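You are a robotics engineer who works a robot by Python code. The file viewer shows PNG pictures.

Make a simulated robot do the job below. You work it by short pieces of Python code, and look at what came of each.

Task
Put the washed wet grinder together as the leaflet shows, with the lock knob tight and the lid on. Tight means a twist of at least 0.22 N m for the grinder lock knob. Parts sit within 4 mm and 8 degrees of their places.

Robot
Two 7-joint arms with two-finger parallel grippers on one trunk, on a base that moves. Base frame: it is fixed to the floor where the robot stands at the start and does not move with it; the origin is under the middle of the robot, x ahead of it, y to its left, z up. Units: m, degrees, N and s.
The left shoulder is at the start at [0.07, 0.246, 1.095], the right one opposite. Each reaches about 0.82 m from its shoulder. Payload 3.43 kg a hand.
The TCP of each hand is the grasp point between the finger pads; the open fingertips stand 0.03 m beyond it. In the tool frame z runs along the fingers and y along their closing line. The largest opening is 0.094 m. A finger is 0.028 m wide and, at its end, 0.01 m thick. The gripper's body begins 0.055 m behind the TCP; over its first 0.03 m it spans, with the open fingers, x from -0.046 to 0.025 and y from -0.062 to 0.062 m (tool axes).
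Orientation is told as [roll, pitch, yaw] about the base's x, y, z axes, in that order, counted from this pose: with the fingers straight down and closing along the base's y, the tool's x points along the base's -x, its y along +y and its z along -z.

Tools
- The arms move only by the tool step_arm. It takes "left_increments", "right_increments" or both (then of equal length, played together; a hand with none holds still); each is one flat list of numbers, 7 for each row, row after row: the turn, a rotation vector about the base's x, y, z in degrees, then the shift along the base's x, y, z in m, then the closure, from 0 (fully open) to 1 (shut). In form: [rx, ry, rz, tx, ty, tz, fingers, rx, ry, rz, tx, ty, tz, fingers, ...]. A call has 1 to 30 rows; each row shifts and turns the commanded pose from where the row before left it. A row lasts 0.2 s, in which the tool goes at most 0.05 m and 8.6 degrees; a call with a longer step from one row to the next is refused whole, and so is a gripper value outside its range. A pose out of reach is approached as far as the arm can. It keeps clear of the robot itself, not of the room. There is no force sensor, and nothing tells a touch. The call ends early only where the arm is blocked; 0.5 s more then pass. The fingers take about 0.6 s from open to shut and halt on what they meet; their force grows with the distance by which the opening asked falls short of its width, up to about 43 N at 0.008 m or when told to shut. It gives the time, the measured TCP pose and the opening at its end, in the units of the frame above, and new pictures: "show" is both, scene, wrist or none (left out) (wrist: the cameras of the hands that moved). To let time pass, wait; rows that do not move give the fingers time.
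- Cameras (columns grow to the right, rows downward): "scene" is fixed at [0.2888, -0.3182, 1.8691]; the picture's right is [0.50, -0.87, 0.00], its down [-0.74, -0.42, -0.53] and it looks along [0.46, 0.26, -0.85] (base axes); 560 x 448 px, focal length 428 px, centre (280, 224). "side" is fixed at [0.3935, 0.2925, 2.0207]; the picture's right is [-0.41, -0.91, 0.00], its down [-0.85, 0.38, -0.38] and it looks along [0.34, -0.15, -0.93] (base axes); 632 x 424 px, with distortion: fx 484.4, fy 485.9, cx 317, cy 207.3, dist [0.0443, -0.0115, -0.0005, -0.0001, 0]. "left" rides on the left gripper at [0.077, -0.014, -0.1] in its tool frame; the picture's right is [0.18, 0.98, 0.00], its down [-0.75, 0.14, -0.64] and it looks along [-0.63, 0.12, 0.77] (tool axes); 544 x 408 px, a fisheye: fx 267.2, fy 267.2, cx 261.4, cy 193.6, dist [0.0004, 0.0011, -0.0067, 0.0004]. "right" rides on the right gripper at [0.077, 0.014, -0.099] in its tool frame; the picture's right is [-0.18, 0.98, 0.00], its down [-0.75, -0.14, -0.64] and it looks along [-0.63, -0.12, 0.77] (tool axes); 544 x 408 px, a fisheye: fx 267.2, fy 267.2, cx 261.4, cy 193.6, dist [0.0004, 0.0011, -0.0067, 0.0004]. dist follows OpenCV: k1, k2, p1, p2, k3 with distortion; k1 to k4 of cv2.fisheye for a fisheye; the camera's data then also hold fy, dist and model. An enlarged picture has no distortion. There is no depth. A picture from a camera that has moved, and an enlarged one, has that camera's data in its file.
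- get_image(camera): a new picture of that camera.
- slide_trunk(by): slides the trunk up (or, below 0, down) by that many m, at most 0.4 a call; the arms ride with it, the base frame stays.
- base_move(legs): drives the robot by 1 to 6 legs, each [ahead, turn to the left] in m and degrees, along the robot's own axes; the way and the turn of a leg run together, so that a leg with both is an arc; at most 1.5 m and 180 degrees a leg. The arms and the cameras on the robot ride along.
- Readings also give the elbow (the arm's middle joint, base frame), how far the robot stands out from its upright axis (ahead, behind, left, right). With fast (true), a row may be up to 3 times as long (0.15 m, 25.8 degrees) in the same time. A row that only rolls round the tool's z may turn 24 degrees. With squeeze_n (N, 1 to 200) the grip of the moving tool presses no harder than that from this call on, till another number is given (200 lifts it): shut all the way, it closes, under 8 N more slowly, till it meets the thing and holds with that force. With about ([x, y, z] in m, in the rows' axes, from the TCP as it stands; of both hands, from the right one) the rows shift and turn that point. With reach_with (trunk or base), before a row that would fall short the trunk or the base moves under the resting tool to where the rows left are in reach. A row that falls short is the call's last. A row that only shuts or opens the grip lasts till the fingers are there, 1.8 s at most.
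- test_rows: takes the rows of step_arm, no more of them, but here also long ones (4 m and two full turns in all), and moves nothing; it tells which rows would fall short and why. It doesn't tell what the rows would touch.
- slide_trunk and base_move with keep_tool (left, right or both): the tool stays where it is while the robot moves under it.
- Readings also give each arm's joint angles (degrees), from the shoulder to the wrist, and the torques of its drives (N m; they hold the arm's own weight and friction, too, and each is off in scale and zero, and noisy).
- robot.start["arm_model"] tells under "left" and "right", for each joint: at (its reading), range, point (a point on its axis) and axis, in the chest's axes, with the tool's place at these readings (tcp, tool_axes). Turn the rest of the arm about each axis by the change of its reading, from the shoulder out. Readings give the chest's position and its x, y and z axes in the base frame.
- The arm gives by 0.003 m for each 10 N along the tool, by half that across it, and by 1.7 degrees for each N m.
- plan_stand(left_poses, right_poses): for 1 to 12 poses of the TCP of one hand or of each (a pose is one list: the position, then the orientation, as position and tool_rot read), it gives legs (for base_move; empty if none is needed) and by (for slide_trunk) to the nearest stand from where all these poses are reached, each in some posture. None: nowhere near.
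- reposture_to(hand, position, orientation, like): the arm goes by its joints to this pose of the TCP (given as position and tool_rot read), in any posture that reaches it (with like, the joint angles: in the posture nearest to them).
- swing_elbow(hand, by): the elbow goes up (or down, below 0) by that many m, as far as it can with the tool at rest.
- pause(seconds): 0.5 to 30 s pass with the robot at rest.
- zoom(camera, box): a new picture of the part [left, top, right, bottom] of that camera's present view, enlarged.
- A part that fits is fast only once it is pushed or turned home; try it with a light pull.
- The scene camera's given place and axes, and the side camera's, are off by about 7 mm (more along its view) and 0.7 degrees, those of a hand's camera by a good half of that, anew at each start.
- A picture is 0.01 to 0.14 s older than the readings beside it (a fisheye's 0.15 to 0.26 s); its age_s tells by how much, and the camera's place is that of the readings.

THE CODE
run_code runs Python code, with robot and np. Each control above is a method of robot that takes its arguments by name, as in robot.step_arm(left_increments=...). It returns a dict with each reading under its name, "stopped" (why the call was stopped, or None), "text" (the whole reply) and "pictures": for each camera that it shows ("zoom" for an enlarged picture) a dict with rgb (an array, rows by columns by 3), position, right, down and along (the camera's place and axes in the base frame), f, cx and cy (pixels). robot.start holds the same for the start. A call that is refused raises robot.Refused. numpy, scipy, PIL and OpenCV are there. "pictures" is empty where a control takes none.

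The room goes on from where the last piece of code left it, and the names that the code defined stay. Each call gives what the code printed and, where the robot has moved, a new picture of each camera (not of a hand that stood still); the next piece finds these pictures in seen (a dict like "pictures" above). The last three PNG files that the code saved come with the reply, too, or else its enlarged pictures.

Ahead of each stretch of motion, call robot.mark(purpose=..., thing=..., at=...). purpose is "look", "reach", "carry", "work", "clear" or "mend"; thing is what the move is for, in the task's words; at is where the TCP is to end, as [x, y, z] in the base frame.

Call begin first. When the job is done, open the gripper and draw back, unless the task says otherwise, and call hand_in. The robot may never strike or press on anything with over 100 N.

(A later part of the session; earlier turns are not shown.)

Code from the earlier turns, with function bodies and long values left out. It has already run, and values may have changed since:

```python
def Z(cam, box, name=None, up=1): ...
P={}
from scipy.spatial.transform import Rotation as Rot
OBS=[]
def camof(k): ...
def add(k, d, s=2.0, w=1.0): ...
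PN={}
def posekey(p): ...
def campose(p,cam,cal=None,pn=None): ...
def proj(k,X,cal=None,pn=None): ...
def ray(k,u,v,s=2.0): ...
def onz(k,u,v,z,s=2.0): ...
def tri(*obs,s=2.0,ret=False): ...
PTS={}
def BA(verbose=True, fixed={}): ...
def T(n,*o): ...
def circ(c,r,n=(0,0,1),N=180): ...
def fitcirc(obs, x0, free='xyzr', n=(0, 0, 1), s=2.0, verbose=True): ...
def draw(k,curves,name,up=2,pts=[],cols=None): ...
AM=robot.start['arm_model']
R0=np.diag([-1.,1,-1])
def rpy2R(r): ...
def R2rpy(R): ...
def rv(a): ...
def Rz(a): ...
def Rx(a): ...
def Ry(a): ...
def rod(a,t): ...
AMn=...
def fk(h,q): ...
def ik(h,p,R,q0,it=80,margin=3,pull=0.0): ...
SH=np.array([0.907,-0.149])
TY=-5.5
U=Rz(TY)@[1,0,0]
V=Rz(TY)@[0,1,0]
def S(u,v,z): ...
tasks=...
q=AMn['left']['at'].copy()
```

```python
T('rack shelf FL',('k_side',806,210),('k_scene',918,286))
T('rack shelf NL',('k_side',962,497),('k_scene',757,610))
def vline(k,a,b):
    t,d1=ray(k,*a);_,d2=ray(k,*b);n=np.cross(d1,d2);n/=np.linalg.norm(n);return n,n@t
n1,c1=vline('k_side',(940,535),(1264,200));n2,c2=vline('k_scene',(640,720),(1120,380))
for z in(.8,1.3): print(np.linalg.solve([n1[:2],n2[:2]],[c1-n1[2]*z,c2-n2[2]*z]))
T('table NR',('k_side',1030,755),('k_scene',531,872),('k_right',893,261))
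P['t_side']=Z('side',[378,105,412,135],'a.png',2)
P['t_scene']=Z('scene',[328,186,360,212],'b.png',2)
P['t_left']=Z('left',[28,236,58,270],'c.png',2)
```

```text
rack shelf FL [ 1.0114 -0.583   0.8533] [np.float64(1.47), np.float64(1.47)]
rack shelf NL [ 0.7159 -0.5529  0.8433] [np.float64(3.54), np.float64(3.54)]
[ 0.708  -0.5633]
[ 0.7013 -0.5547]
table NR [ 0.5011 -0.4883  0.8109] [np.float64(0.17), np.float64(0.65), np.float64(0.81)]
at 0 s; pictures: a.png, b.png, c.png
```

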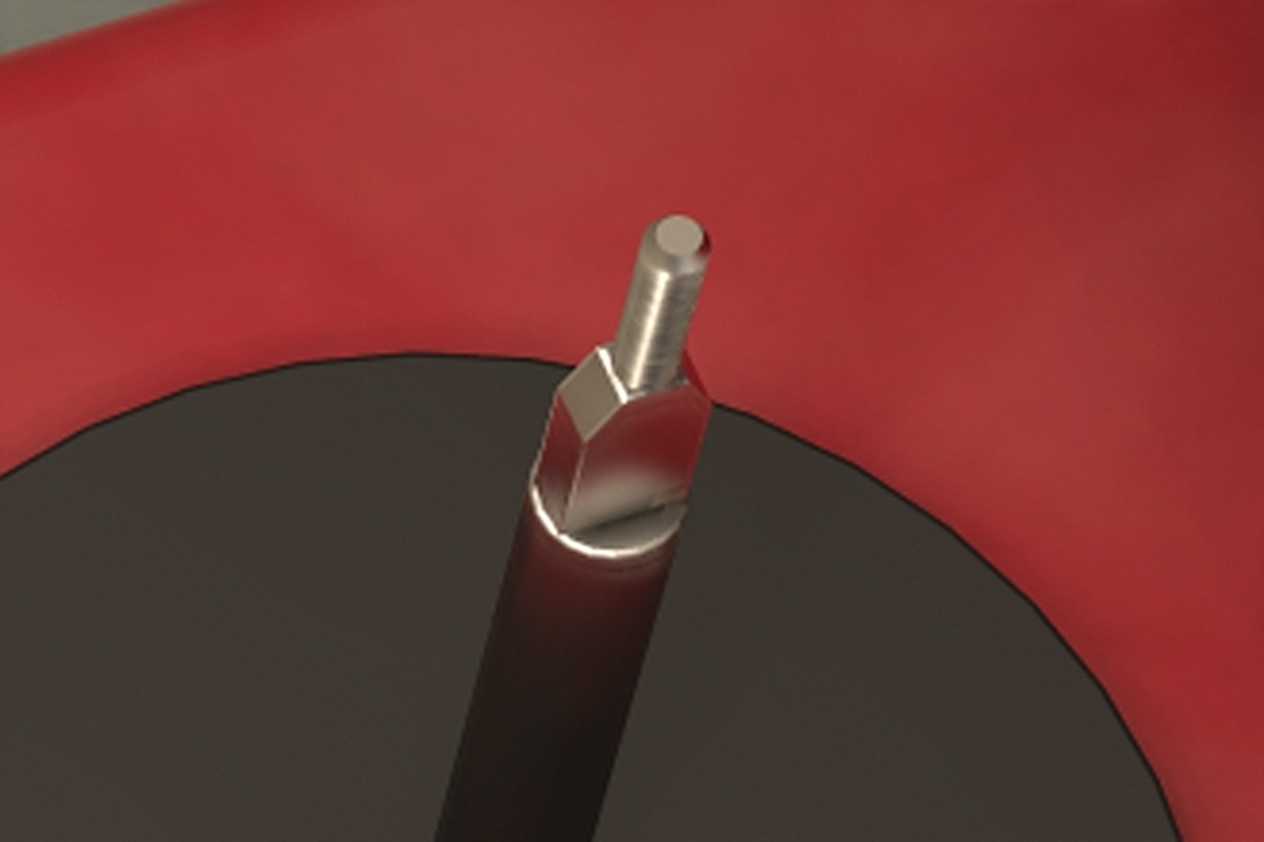

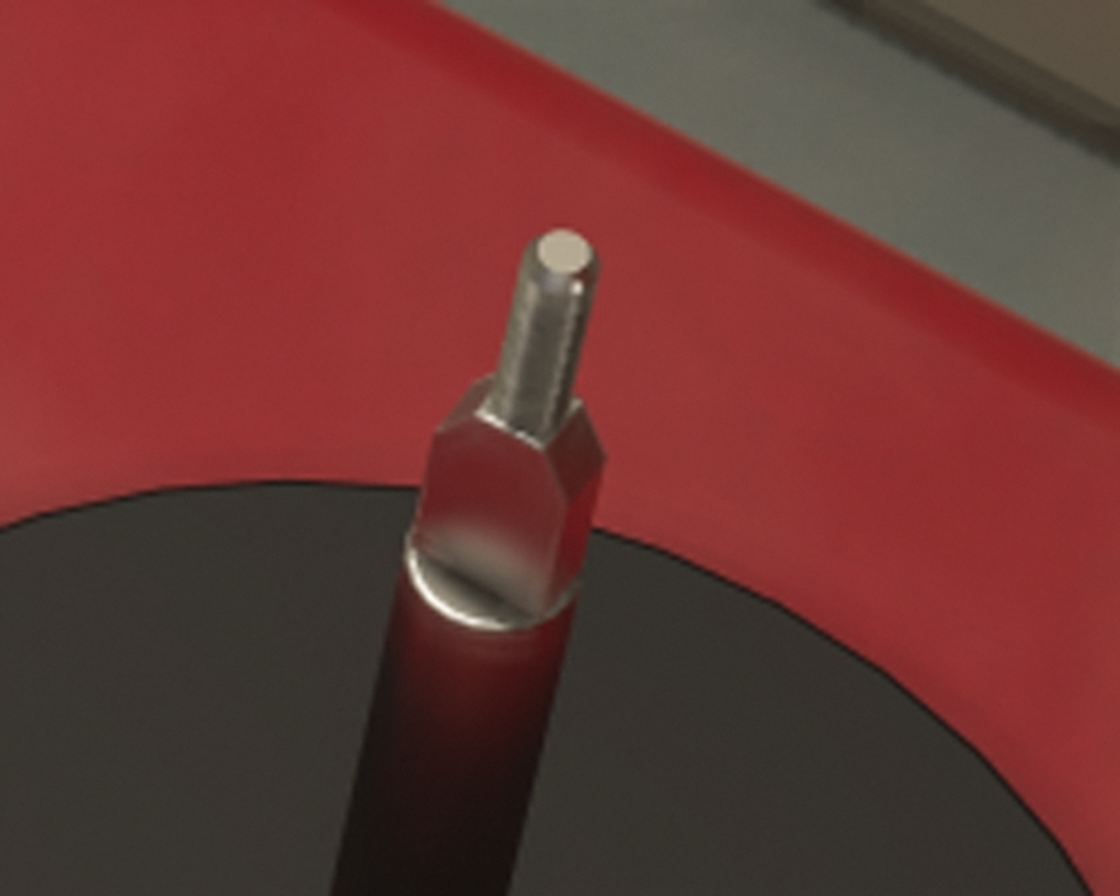

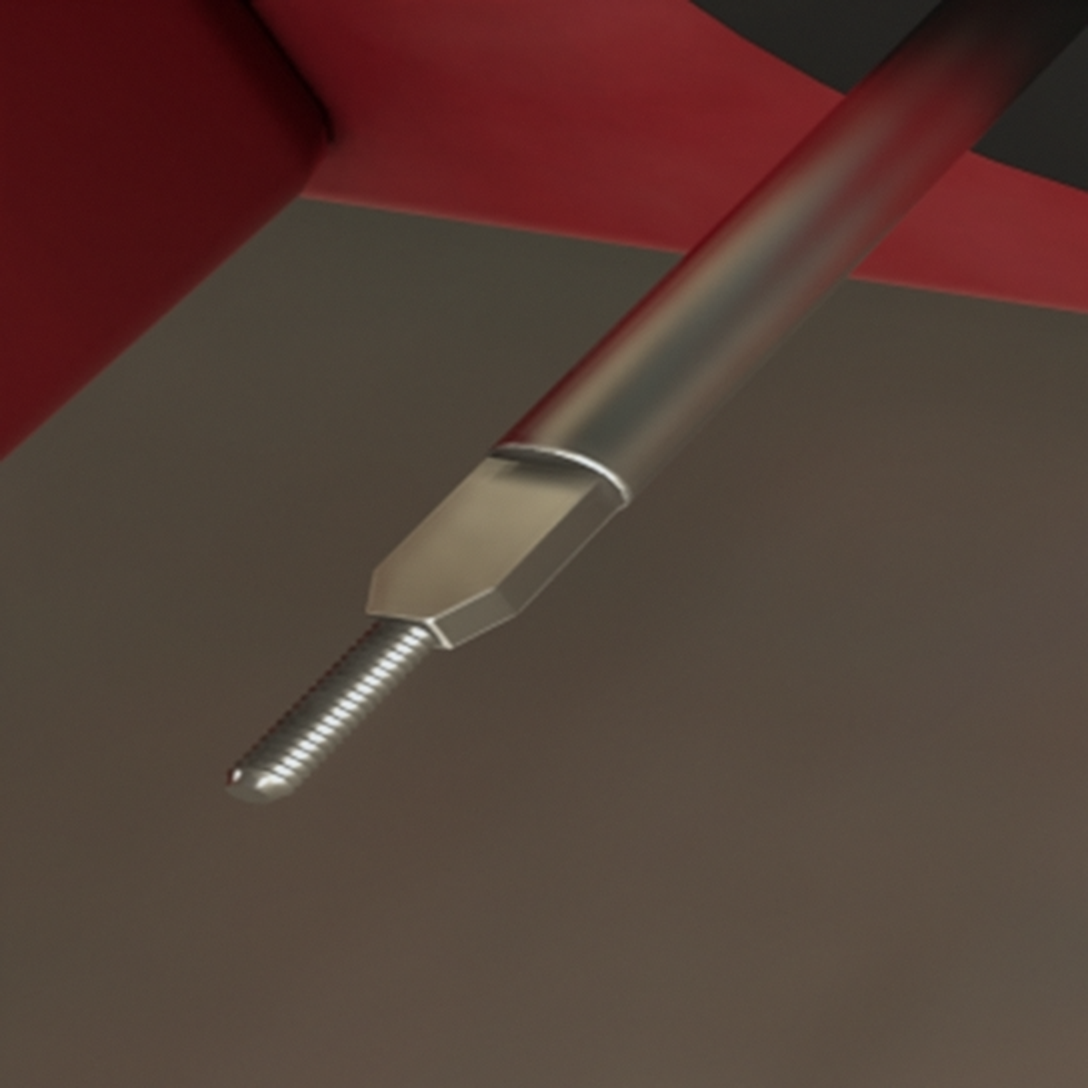

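```python
OBS[:]=[o for o in OBS if o[2]!='tip']
add('t_side',dict(tip=(679,234),flTNL=(625,399),flTNR=(690,378),flSNL=(584,440),flSNR=(711,402),flTFL=(598,347),flSFL=(557,390)))
add('t_scene',dict(tip=(563,251),flTNL=(476,412),flTNR=(543,448),flSNL=(433,433),flSNR=(565,503)))
add('t_left',dict(flTNL=(432,619),flTNR=(367,611),flSNL=(497,587),flSNR=(372,571),flTFL=(452,647),flSFL=(521,610)),w=.7)
add('k_side',dict(tNR=(1030,755)),w=.5);add('k_scene',dict(tNR=(531,870)),w=.5);add('k_right',dict(tNR=(893,261)),w=.5)
BA(verbose=['tip','tube','flTNL','flTNR','flSNL','flSNR','flTFL','flSFL','tNR'])
d=PTS['flSNL']-PTS['flSNR']; print(np.degrees(np.arctan2(-d[0],d[1])),np.linalg.norm(d))
def sols(h,p,R,base,n=12,seed=0,margin=6):
    bx,by,hd,zc=base; Rb=Rz(hd); pc=Rb.T@(np.array(p)-[bx,by,zc]); Rc=Rb.T@R
    rng=np.random.default_rng(seed); out=[]
    for i in range(n):
        q0=AMn[h]['at']+ (rng.normal(size=7)*[25,20,30,15,30,20,60] if i else 0)
        q,e=ik(h,pc,Rc,np.clip(q0,AMn[h]['rg'][:,0]+margin,AMn[h]['rg'][:,1]-margin),margin=margin)
        if e<5e-4: out.append((q,Rb@fk(h,q)[2][3]+[bx,by,zc]))
    return out
base=(0.355,-0.03,-5.5,1.18)
for n,h,p,R in [('drum pick','left',[.759,.213,.9],rpy2R([0,0,-5])),('drum over','left',S(0,0,1.13),rpy2R([0,0,-5])),('drum down','left',S(0,0,.98),rpy2R([0,0,-5])),
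   ('holder pick','right',[.642,-.283,.89],rpy2R([0,0,-5])),('holder pick90','right',[.642,-.283,.89],rpy2R([0,0,85])),('holder over','right',S(0,0,1.13),rpy2R([0,0,-5])),
   ('r1 over','right',S(0,-.057,1.11),rpy2R([0,0,85])),('r1 over','right',S(0,-.057,1.11),rpy2R([0,0,-95])),('r2 over','left',S(0,.057,1.11),rpy2R([0,0,-95])),
   ('far slot','right',S(.074,0,1.01),rpy2R([0,0,-5])),('near slot','right',S(-.074,0,1.01),rpy2R([0,0,-5]))]:
    s=sols(h,p,R,base,n=5); print(n,len(s))
    for q,e in s[:3]: print('   ',np.round(q),e)
```

```text
scene [1.8529 2.189  2.1628] [ 0.4445  0.2107 -0.4806]  sd [2.7 2.6 3.8] [0.17 0.17 0.17]
side [-5.3465  0.3599 -6.0043] [0.0318 0.2753 0.2611]  sd [3.5 2.8 4.3] [0.17 0.18 0.17]
left [-1.8285  0.9946 -3.1555] [ 0.3452 -0.0323 -0.0959]  sd [2.2 2.1 2.3] [0.24 0.22 0.17]
right [ 1.0579 -1.5873  2.4466] [0.0112 0.1021 0.1103]  sd [2.  2.1 2.1] [0.2  0.18 0.17]
flSFL [ 0.911  -0.1434  0.9998] [4.  2.9 3.3] max err 0.0 []
flSNL [ 0.9053 -0.143   1.    ] [4.  2.8 3.3] max err 0.9 []
flSNR [ 0.904  -0.1549  1.0005] [4.  2.9 3.3] max err 0.8 []
flTFL [ 0.9107 -0.1464  1.0051] [4.  2.9 3.3] max err 0.1 []
flTNL [ 0.9052 -0.1461  1.0049] [4.  2.8 3.3] max err 0.5 []
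flTNR [ 0.9046 -0.1521  1.0051] [4.  2.9 3.3] max err 0.7 []
tNR [ 0.5014 -0.4882  0.811 ] [3.4 4.5 5.9] max err 0.9 []
tip [ 0.9078 -0.1493  1.025 ] [4.  2.8 3.2] max err 0.1 []
tube [0.7594 0.2129 0.8994] [3.6 2.6 3.7] max err 0.3 []
-6.2057975560289815 0.011901202680319585
drum pick 5
    [146.   1.  -6. 129.  14. -19.  -9.] [0.6361 0.1986 1.4021]
    [145.  -3.  -7. 129.  27. -20. -20.] [0.6359 0.1798 1.4006]
    [145.  -1.  -7. 129.  23. -20. -16.] [0.636  0.1866 1.4013]
drum over 5
    [ 127.  -17.   41.   46.    8. -101.   73.] [0.667  0.0857 1.3275]
    [ 127.  -16.   42.   46.    8. -101.   73.] [0.6676 0.0864 1.3272]
    [ 126.  -15.   45.   46.    4. -102.   75.] [0.6718 0.0906 1.3244]
drum down 5
    [116. -17.  37.  55.  -6. -78.  67.] [0.6913 0.0836 1.28  ]
    [115. -15.  41.  55. -11. -80.  70.] [0.6971 0.0912 1.2748]
    [113. -13.  45.  55. -15. -81.  72.] [0.7014 0.0968 1.2702]
holder pick 0
holder pick90 0
holder over 5
    [ 124.   15.   62.   72.   94.  103. -166.] [ 0.6409 -0.3538  1.3282]
    [ 118.   17.   71.   72.   83.  109. -166.] [ 0.6498 -0.3646  1.3062]
    [ 126.   14.   58.   72.   99.  101. -166.] [ 0.637 -0.348  1.337]
r1 over 0
r1 over 5
    [125.  23.  58.  79.  94.  99. -77.] [ 0.6254 -0.3953  1.3266]
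    [116.  27.  72.  79.  78. 109. -77.] [ 0.6367 -0.4122  1.2903]
    [138.  11.  35.  79. 123.  86. -82.] [ 0.6047 -0.3418  1.3791]
r2 over 5
    [136. -12.  31.  62.  12. -89. -29.] [0.6536 0.1123 1.3625]
    [123.   1.  57.  62. -15. -98. -12.] [0.6957 0.1629 1.3262]
    [138. -16.  25.  62.  20. -88. -33.] [0.6437 0.0982 1.3654]
far slot 0
near slot 5
    [ 118.   24.   60.   98.   90.   84. -141.] [ 0.64   -0.3983  1.2984]
    [ 109.   27.   71.   98.   78.   93. -142.] [ 0.647  -0.4147  1.2608]
    [ 131.   14.   44.   98.  113.   70. -145.] [ 0.6233 -0.3545  1.3533]
at 0 s; pictures: none, as the robot has not moved
```

```python
ST={}
def upd(r,show=True):
    for k,v in r.items():
        if k not in('pictures','text'): ST[k]=v
    if show: print(r['text'])
    return r
upd(robot.start,False)
robot.mark(purpose='reach',thing='wet grinder drum',at=[0.759,0.213,0.9])
r=upd(robot.base_move(legs=[[0.355,-6.5]]))
```

```text
clock: 2.7
left_position: [0.8964, 0.2016, 1.1447]
left_tool_rot: [-0.1, 0.1, -6.8]
left_width: 0.0938
left_joint angles: [163.7, 2.0, -4.2, 83.5, 28.3, -96.0, 24.6]
left_joint torques: [16.32, -1.0, 0.79, -10.93, 0.12, -0.18, -0.12]
left_elbow: [0.5595, 0.2155, 1.3649]
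right_position: [0.6712, -0.1846, 1.2242]
right_tool_rot: [0.0, 0.0, -6.8]
right_width: 0.0939
right_joint angles: [156.8, 38.6, 70.8, 104.2, 98.5, 129.1, -163.3]
right_joint torques: [8.52, -1.6, 4.69, -6.53, 0.03, 0.03, -0.04]
right_elbow: [0.4765, -0.4418, 1.3148]
trunk travel left (down, up): [-0.675, 0.165]
robot x, y, heading: [0.3507, -0.0224, -6.8]
stands out: [0.569, 0.272, 0.347, 0.478]
chest position: [0.3536, -0.0208, 1.095]
chest axes: [[0.9931, -0.1171, -0.0012], [0.1171, 0.9931, 0.0001], [0.0012, -0.0002, 1.0]]
at 3 s; pictures: scene, right, left, side
```

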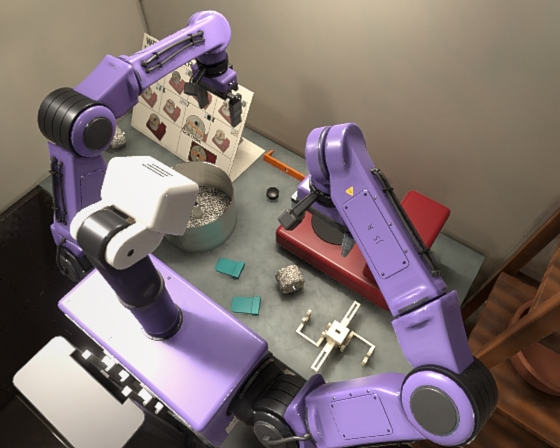

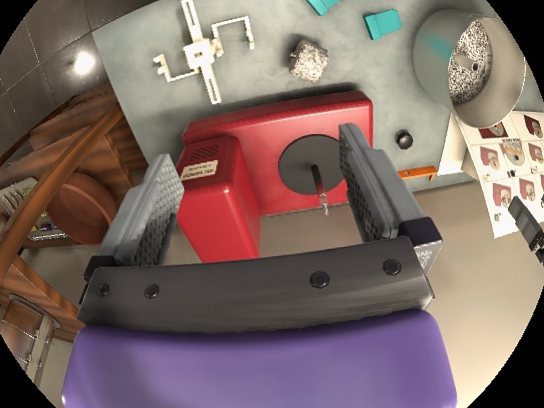

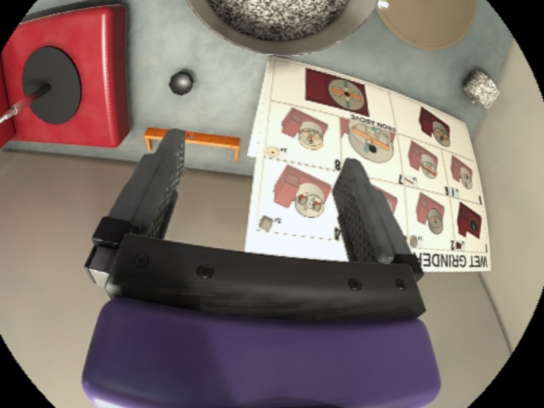

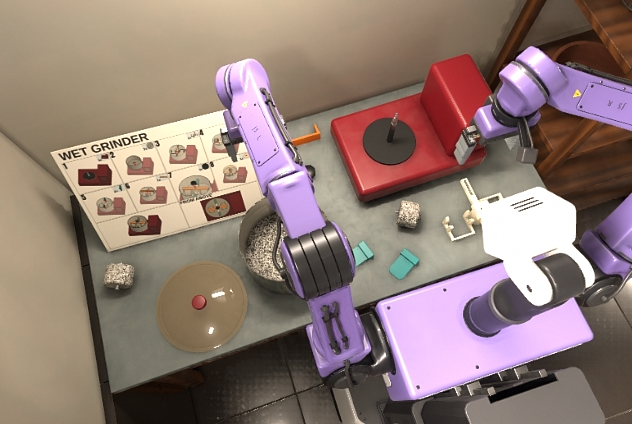

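```python
def ZZ(key,box,name,up=2,pts=None):
    P[key]=Z(camof(key),box,name,up)
    if pts is None: pts=list(PTS)
    h,w=P[key]['rgb'].shape[:2]; R,t=campose(P[key],camof(key))
    o={}
    for n in pts:
        if (PTS[n]-t)@R[:,2]>0:
            uv=proj(key,PTS[n])
            if 0<uv[0]<w and 0<uv[1]<h: o[n]=tuple(int(round(a*up)) for a in uv)
    print(key,o)
ZZ('s2_right',[285,150,355,225],'a.png')
ZZ('h2_right',[145,0,265,110],'b.png')
ZZ('d2_right',[360,10,500,190],'c.png')
```

```text
s2_right {'tip': (625, 954), 'flSFL': (638, 810), 'flSNL': (634, 777), 'flSNR': (532, 795), 'flTFL': (621, 845), 'flTNL': (616, 810), 'flTNR': (564, 820)}
h2_right {'aFL': (752, 1046), 'aFR': (697, 1057), 'aNL': (456, 98), 'aNR': (379, 112), 'hFL': (688, 746), 'hFR': (525, 780), 'hNL': (630, 549), 'hNR': (456, 591), 'pLoF': (956, 630), 'pLoN': (929, 496), 'pRoF': (297, 787), 'pRoN': (246, 669)}
d2_right {'bBL': (378, 1036), 'bBR': (221, 1061), 'bTL': (389, 1050), 'bTR': (227, 1076), 'knob': (304, 990), 'lid': (1015, 527), 'tube': (581, 750), 'w1a': (341, 681), 'w1b': (337, 632), 'w2a': (208, 597), 'w2b': (186, 547), 'lfBL': (978, 815)}
at 3 s; pictures: a.png, b.png, c.png
```

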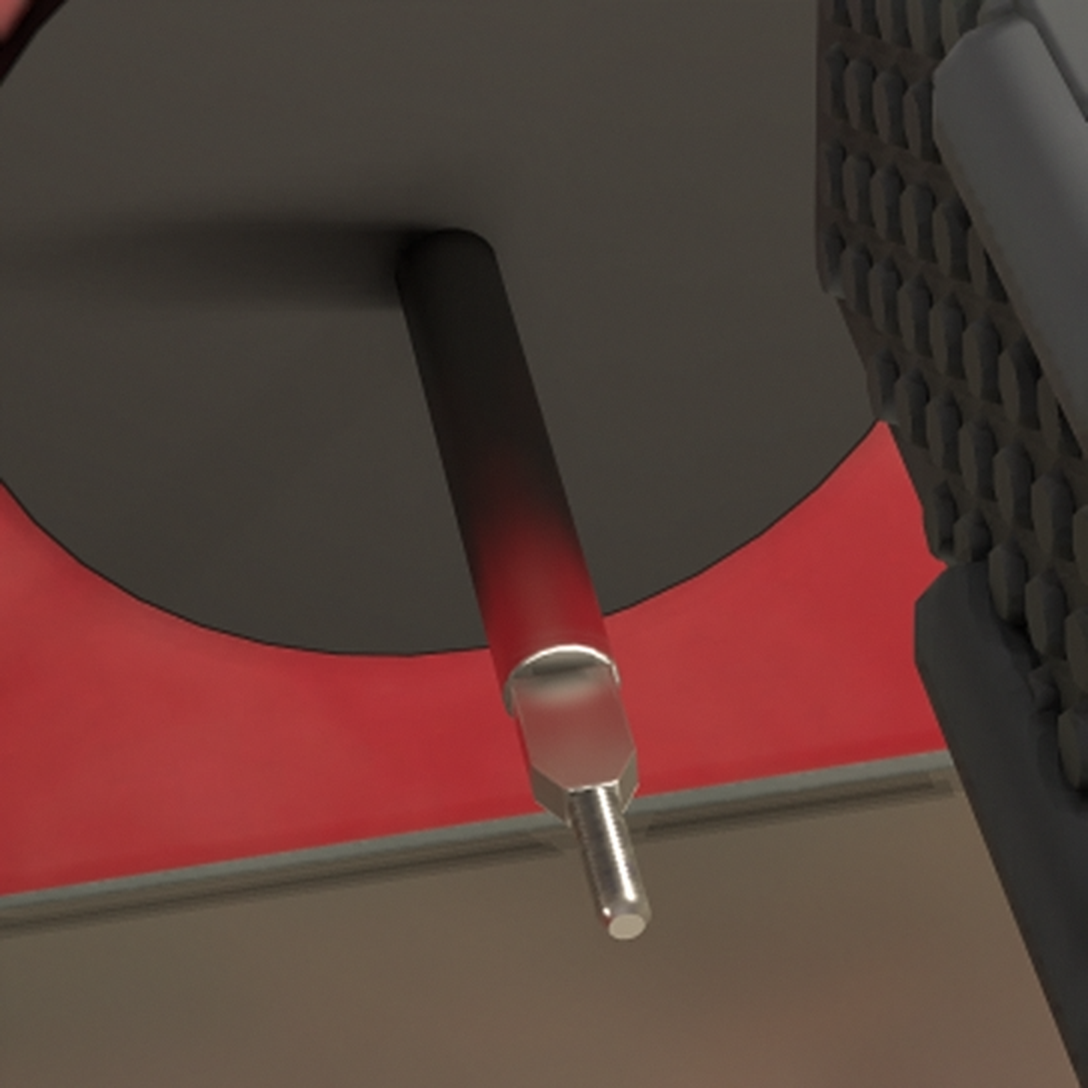

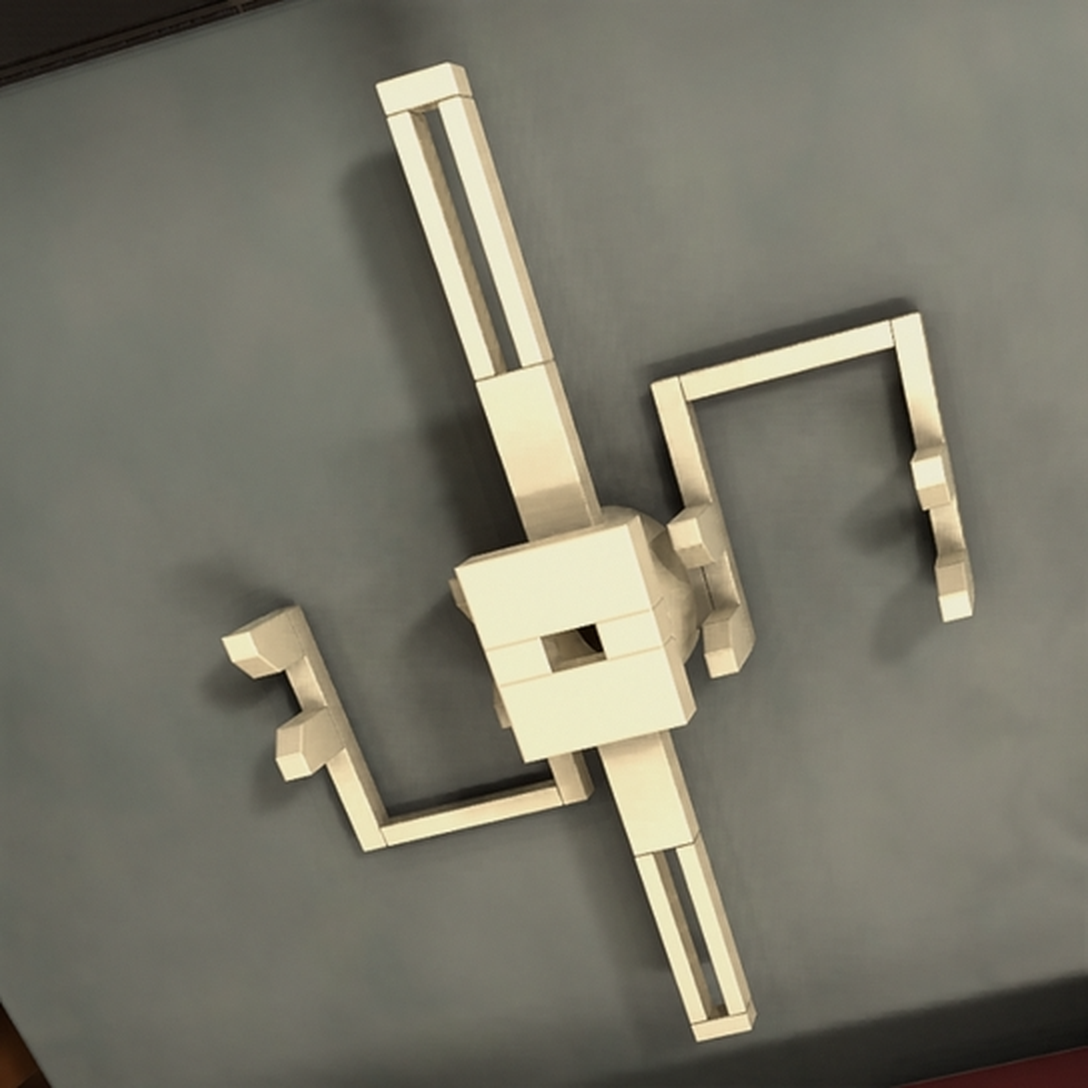

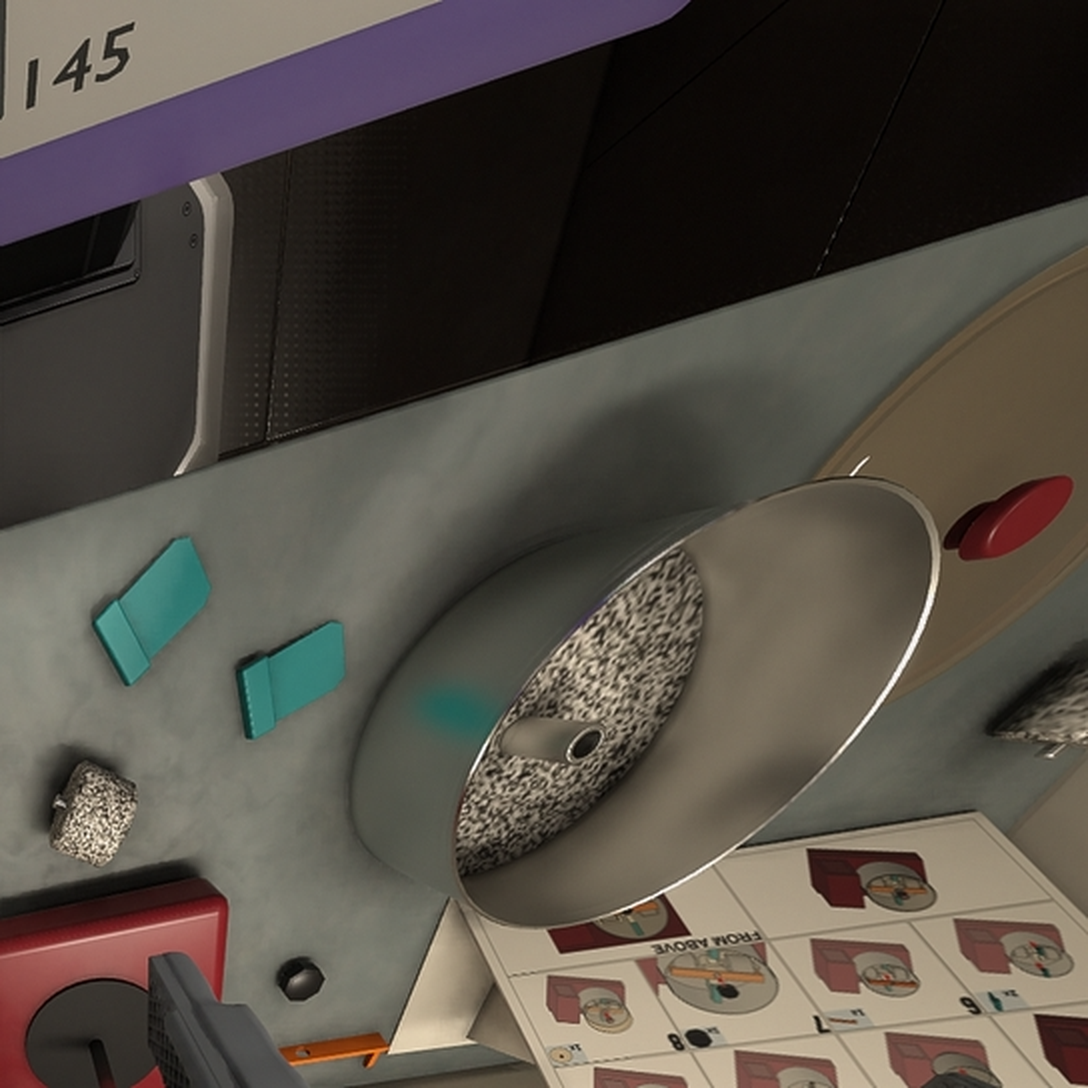

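```python
ZZ('s2_left',[0,75,60,135],'a.png')
ZZ('b2_left',[135,60,255,170],'b.png')
ZZ('f2_left',[400,50,510,280],'c.png')
```

```text
s2_left {'tip': (145, 704), 'flSFL': (393, 679), 'flSNL': (364, 643), 'flSNR': (276, 630), 'flTFL': (335, 686), 'flTNL': (309, 650), 'flTNR': (263, 643)}
b2_left {'bBL': (981, 823), 'bBR': (205, 704), 'bTL': (972, 889), 'bTR': (173, 770), 'knob': (467, 352)}
f2_left {'lfBL': (460, 456), 'lfTL': (629, 1020)}
at 3 s; pictures: a.png, b.png, c.png
```

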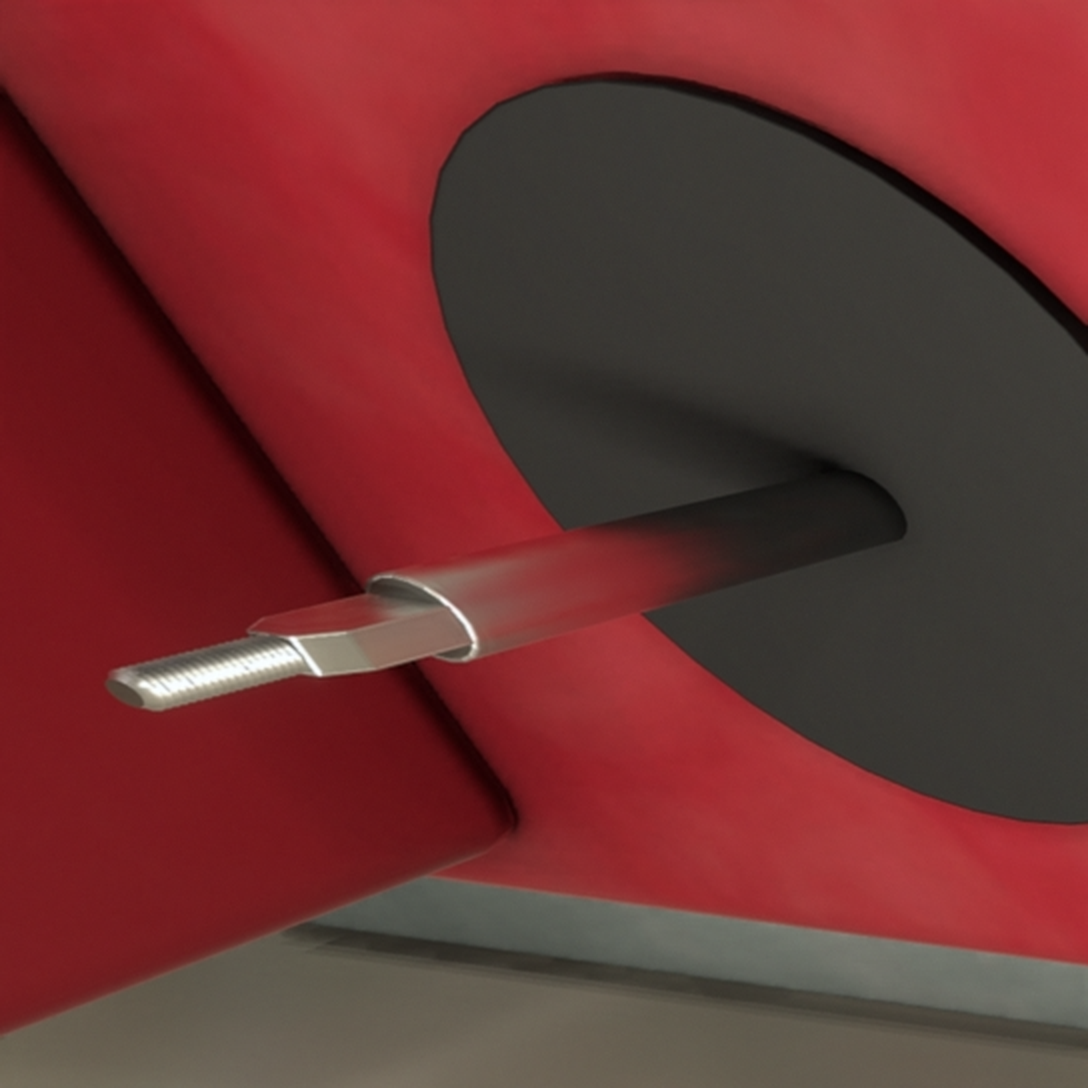

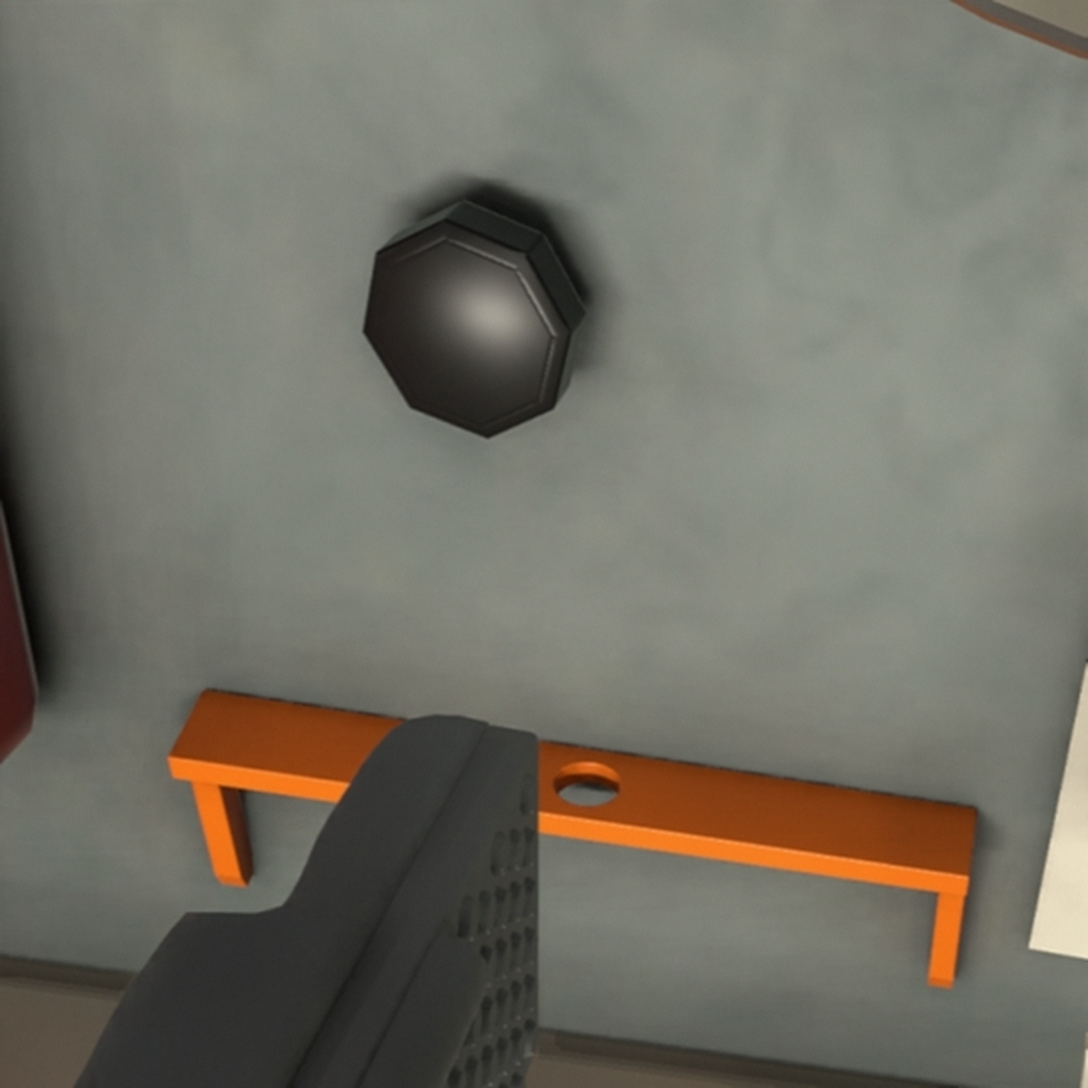

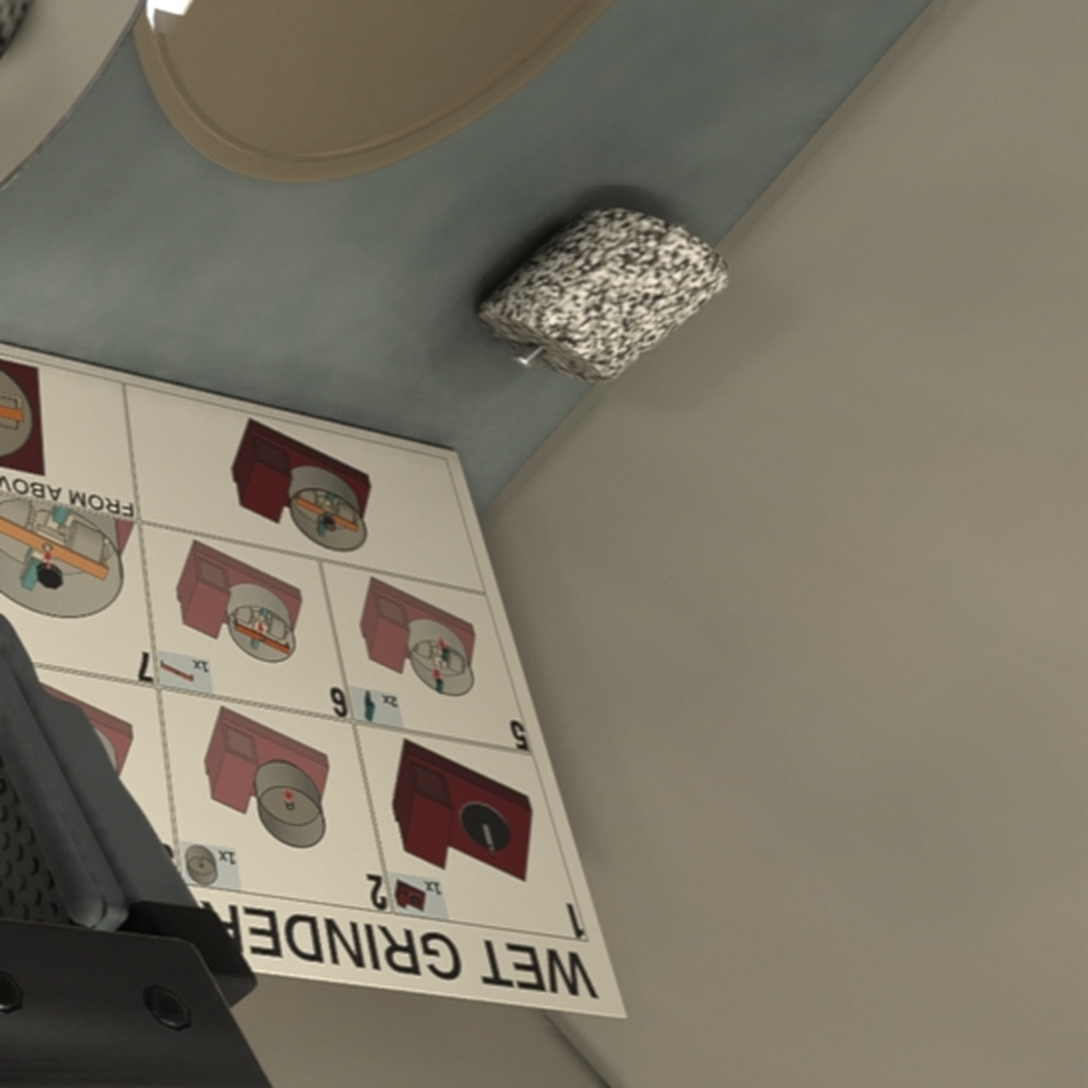

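```python
add('s2_right',dict(tip=(626,926),flSNL=(635,750),flSNR=(531,766),flTNL=(618,782),flTNR=(565,790),flSFL=(638,781)))
add('h2_right',dict(aFL=(751,1029),aFR=(696,1040),aNL=(450,63),aNR=(375,84),hFL=(686,725),hFR=(524,761),hNL=(627,526),hNR=(455,568),pLoF=(955,605),pLoN=(928,470),pRoF=(294,765),pRoN=(241,646)))
add('d2_right',dict(tube=(585,743),lid=(1019,521),w1a=(344,673),w1b=(341,623),w2a=(211,588),w2b=(189,538),lfBL=(976,812),knob=(305,982)),w=.7)
add('s2_left',dict(tip=(124,693),flSFL=(374,668),flSNL=(347,631),flTFL=(319,675),flTNL=(291,639),flTNR=(247,632)),w=.7)
add('b2_left',dict(bBL=(977,808),bBR=(206,691),bTL=(968,877),bTR=(169,758),knob=(466,333)))
add('f2_left',dict(lfBL=(456,450),lfTL=(627,1018)),w=.7)
BA(verbose=['tip','tube','hFL','hNR','bTL','bBL','bTR','knob','lid','w1a','w2a','lfBL','lfTL','aNL','aNR','tNR'])
for k,v in PN.items(): print(k,v[:3]*1000,np.degrees(v[3:]))
```

```text
scene [ 0.4111 -0.3052  5.1761] [ 0.2591  0.1256 -0.3528]  sd [2.1 2.2 2.3] [0.13 0.12 0.11]
side [-2.941  -2.9417 -3.2132] [-0.2433  0.2099  0.3129]  sd [2.6 2.4 2.5] [0.12 0.14 0.1 ]
left [-2.0666 -0.7099 -4.7951] [ 0.2181  0.0433 -0.0127]  sd [2.  1.8 2.2] [0.13 0.15 0.12]
right [ 2.3221 -1.3753  2.7119] [0.0398 0.1286 0.0943]  sd [1.7 1.7 2. ] [0.12 0.13 0.13]
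aNL [ 0.5401 -0.2613  0.8587] [2.  2.2 2.4] max err 2.2 [('h_side', [0.7, 2.1]), ('h_scene', [-0.0, -2.2])]
aNR [ 0.5383 -0.277   0.8599] [2.  2.2 2.4] max err 0.9 []
bBL [1.0428 0.1724 0.8176] [2.5 2.5 2.7] max err 0.7 []
bTL [1.0477 0.1718 0.8408] [2.5 2.5 2.7] max err 0.6 []
bTR [ 1.0299 -0.0045  0.8406] [2.4 2.4 2.4] max err 0.6 []
hFL [ 0.6603 -0.2613  0.8805] [2.  2.1 2.3] max err 0.3 []
hNR [ 0.6161 -0.2975  0.8804] [2.  2.1 2.4] max err 1.2 []
knob [0.9355 0.0739 0.8431] [2.3 2.4 2.4] max err 2.1 [('b_side', [-0.2, 1.6]), ('d2_right', [0.1, 2.1])]
lfBL [0.9456 0.6304 0.8226] [2.8 3.1 3.1] max err 0.8 []
lfTL [1.0956 0.6094 1.083 ] [2.8 2.8 2.9] max err 1.8 [('f_scene', [0.5, -1.8])]
lid [0.7187 0.4584 0.8578] [2.4 2.7 2.7] max err 0.5 []
tNR [ 0.4988 -0.4839  0.8135] [2.5 3.1 4.9] max err 0.7 []
tip [ 0.9034 -0.1475  1.0264] [2.  2.  2.1] max err 0.2 []
tube [0.756  0.213  0.9016] [2.2 2.3 2.3] max err 0.5 []
w1a [0.6806 0.0931 0.8204] [2.1 2.3 2.3] max err 0.9 []
w2a [ 0.6028 -0.0016  0.8204] [2.1 2.3 2.3] max err 0.5 []
(np.float64(0.2581), np.float64(-0.1121), np.float64(1.3246), np.float64(0.6312), np.float64(-0.1193), np.float64(-0.7663)) [-0.0942  0.209  -0.2443] [ 0.0323  0.0849 -0.0193]
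(np.float64(0.4361), np.float64(0.2715), np.float64(1.2456), np.float64(0.6314), np.float64(0.1175), np.float64(-0.7666)) [-0.0106 -0.2036  0.1187] [-0.0507  0.0595  0.0344]
(np.float64(0.5964), np.float64(-0.1623), np.float64(1.3229), np.float64(0.6108), np.float64(-0.1919), np.float64(-0.7681)) [ 0.1007 -0.1677  0.1684] [-0.0308 -0.08    0.0199]
(np.float64(0.8172), np.float64(0.1953), np.float64(1.2453), np.float64(0.6397), np.float64(0.0447), np.float64(-0.7674)) [-0.0394  0.1431 -0.0547] [ 0.0438 -0.0505 -0.032 ]
at 3 s; pictures: none, as the robot has not moved
```

```python
P['fa_left']=Z('left',[135,115,215,195],'a.png',2)
P['fb_left']=Z('left',[315,145,395,225],'b.png',2)
ST2=dict(ST)
```

```text
at 3 s; pictures: a.png, b.png
```

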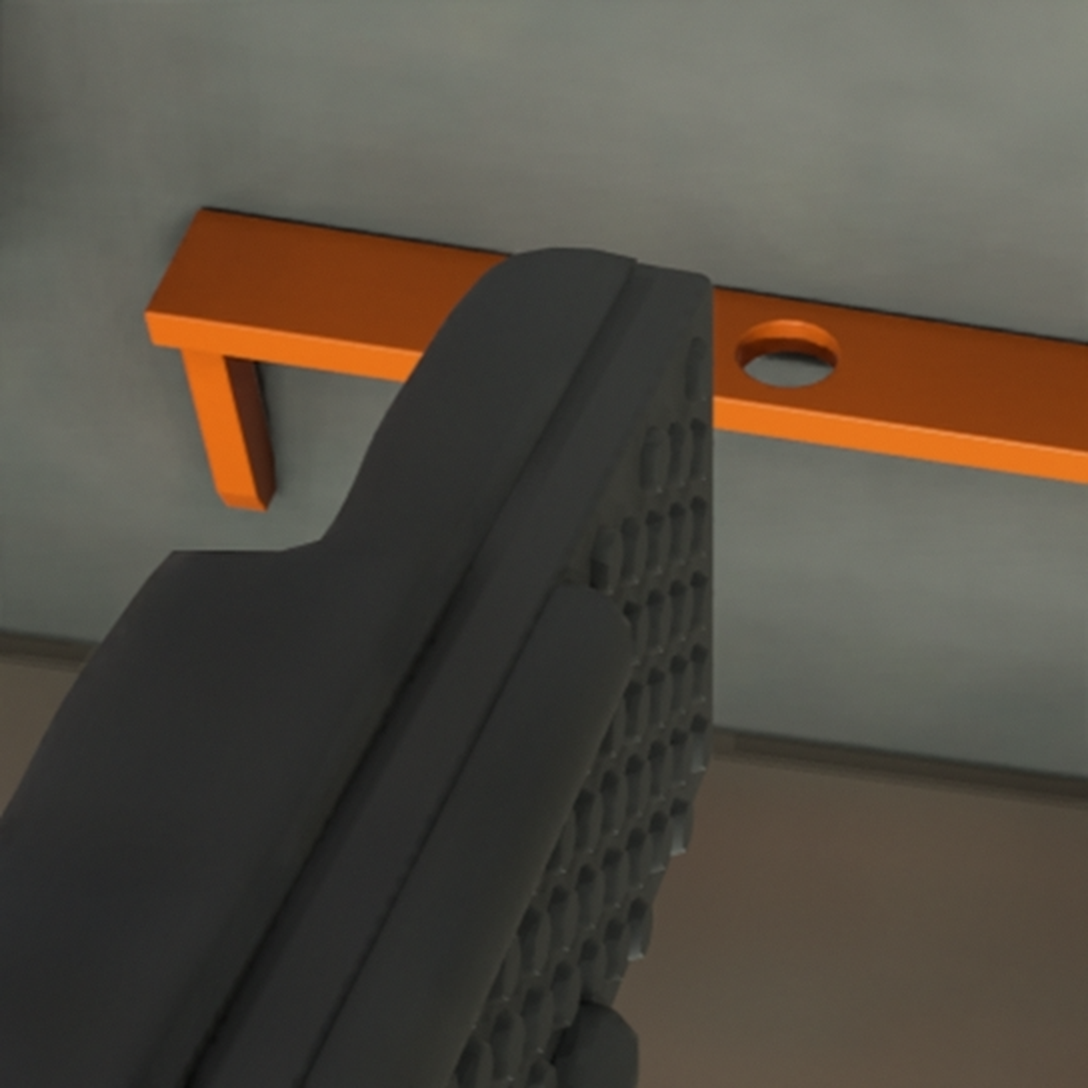

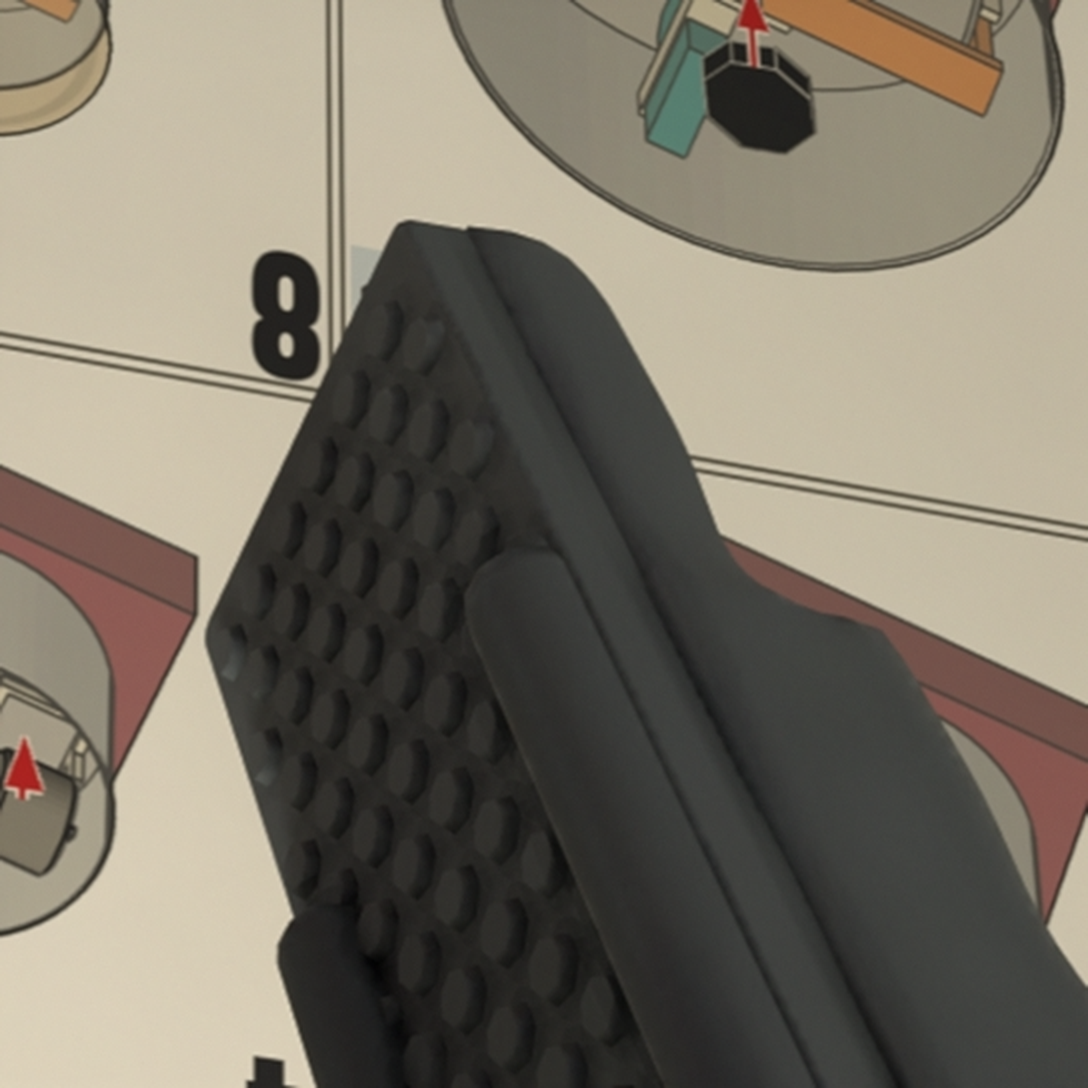

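```python
P['fa_right']=Z('right',[125,145,205,225],'a.png',2)
P['fb_right']=Z('right',[315,115,395,195],'b.png',2)
```

```text
at 3 s; pictures: a.png, b.png
```

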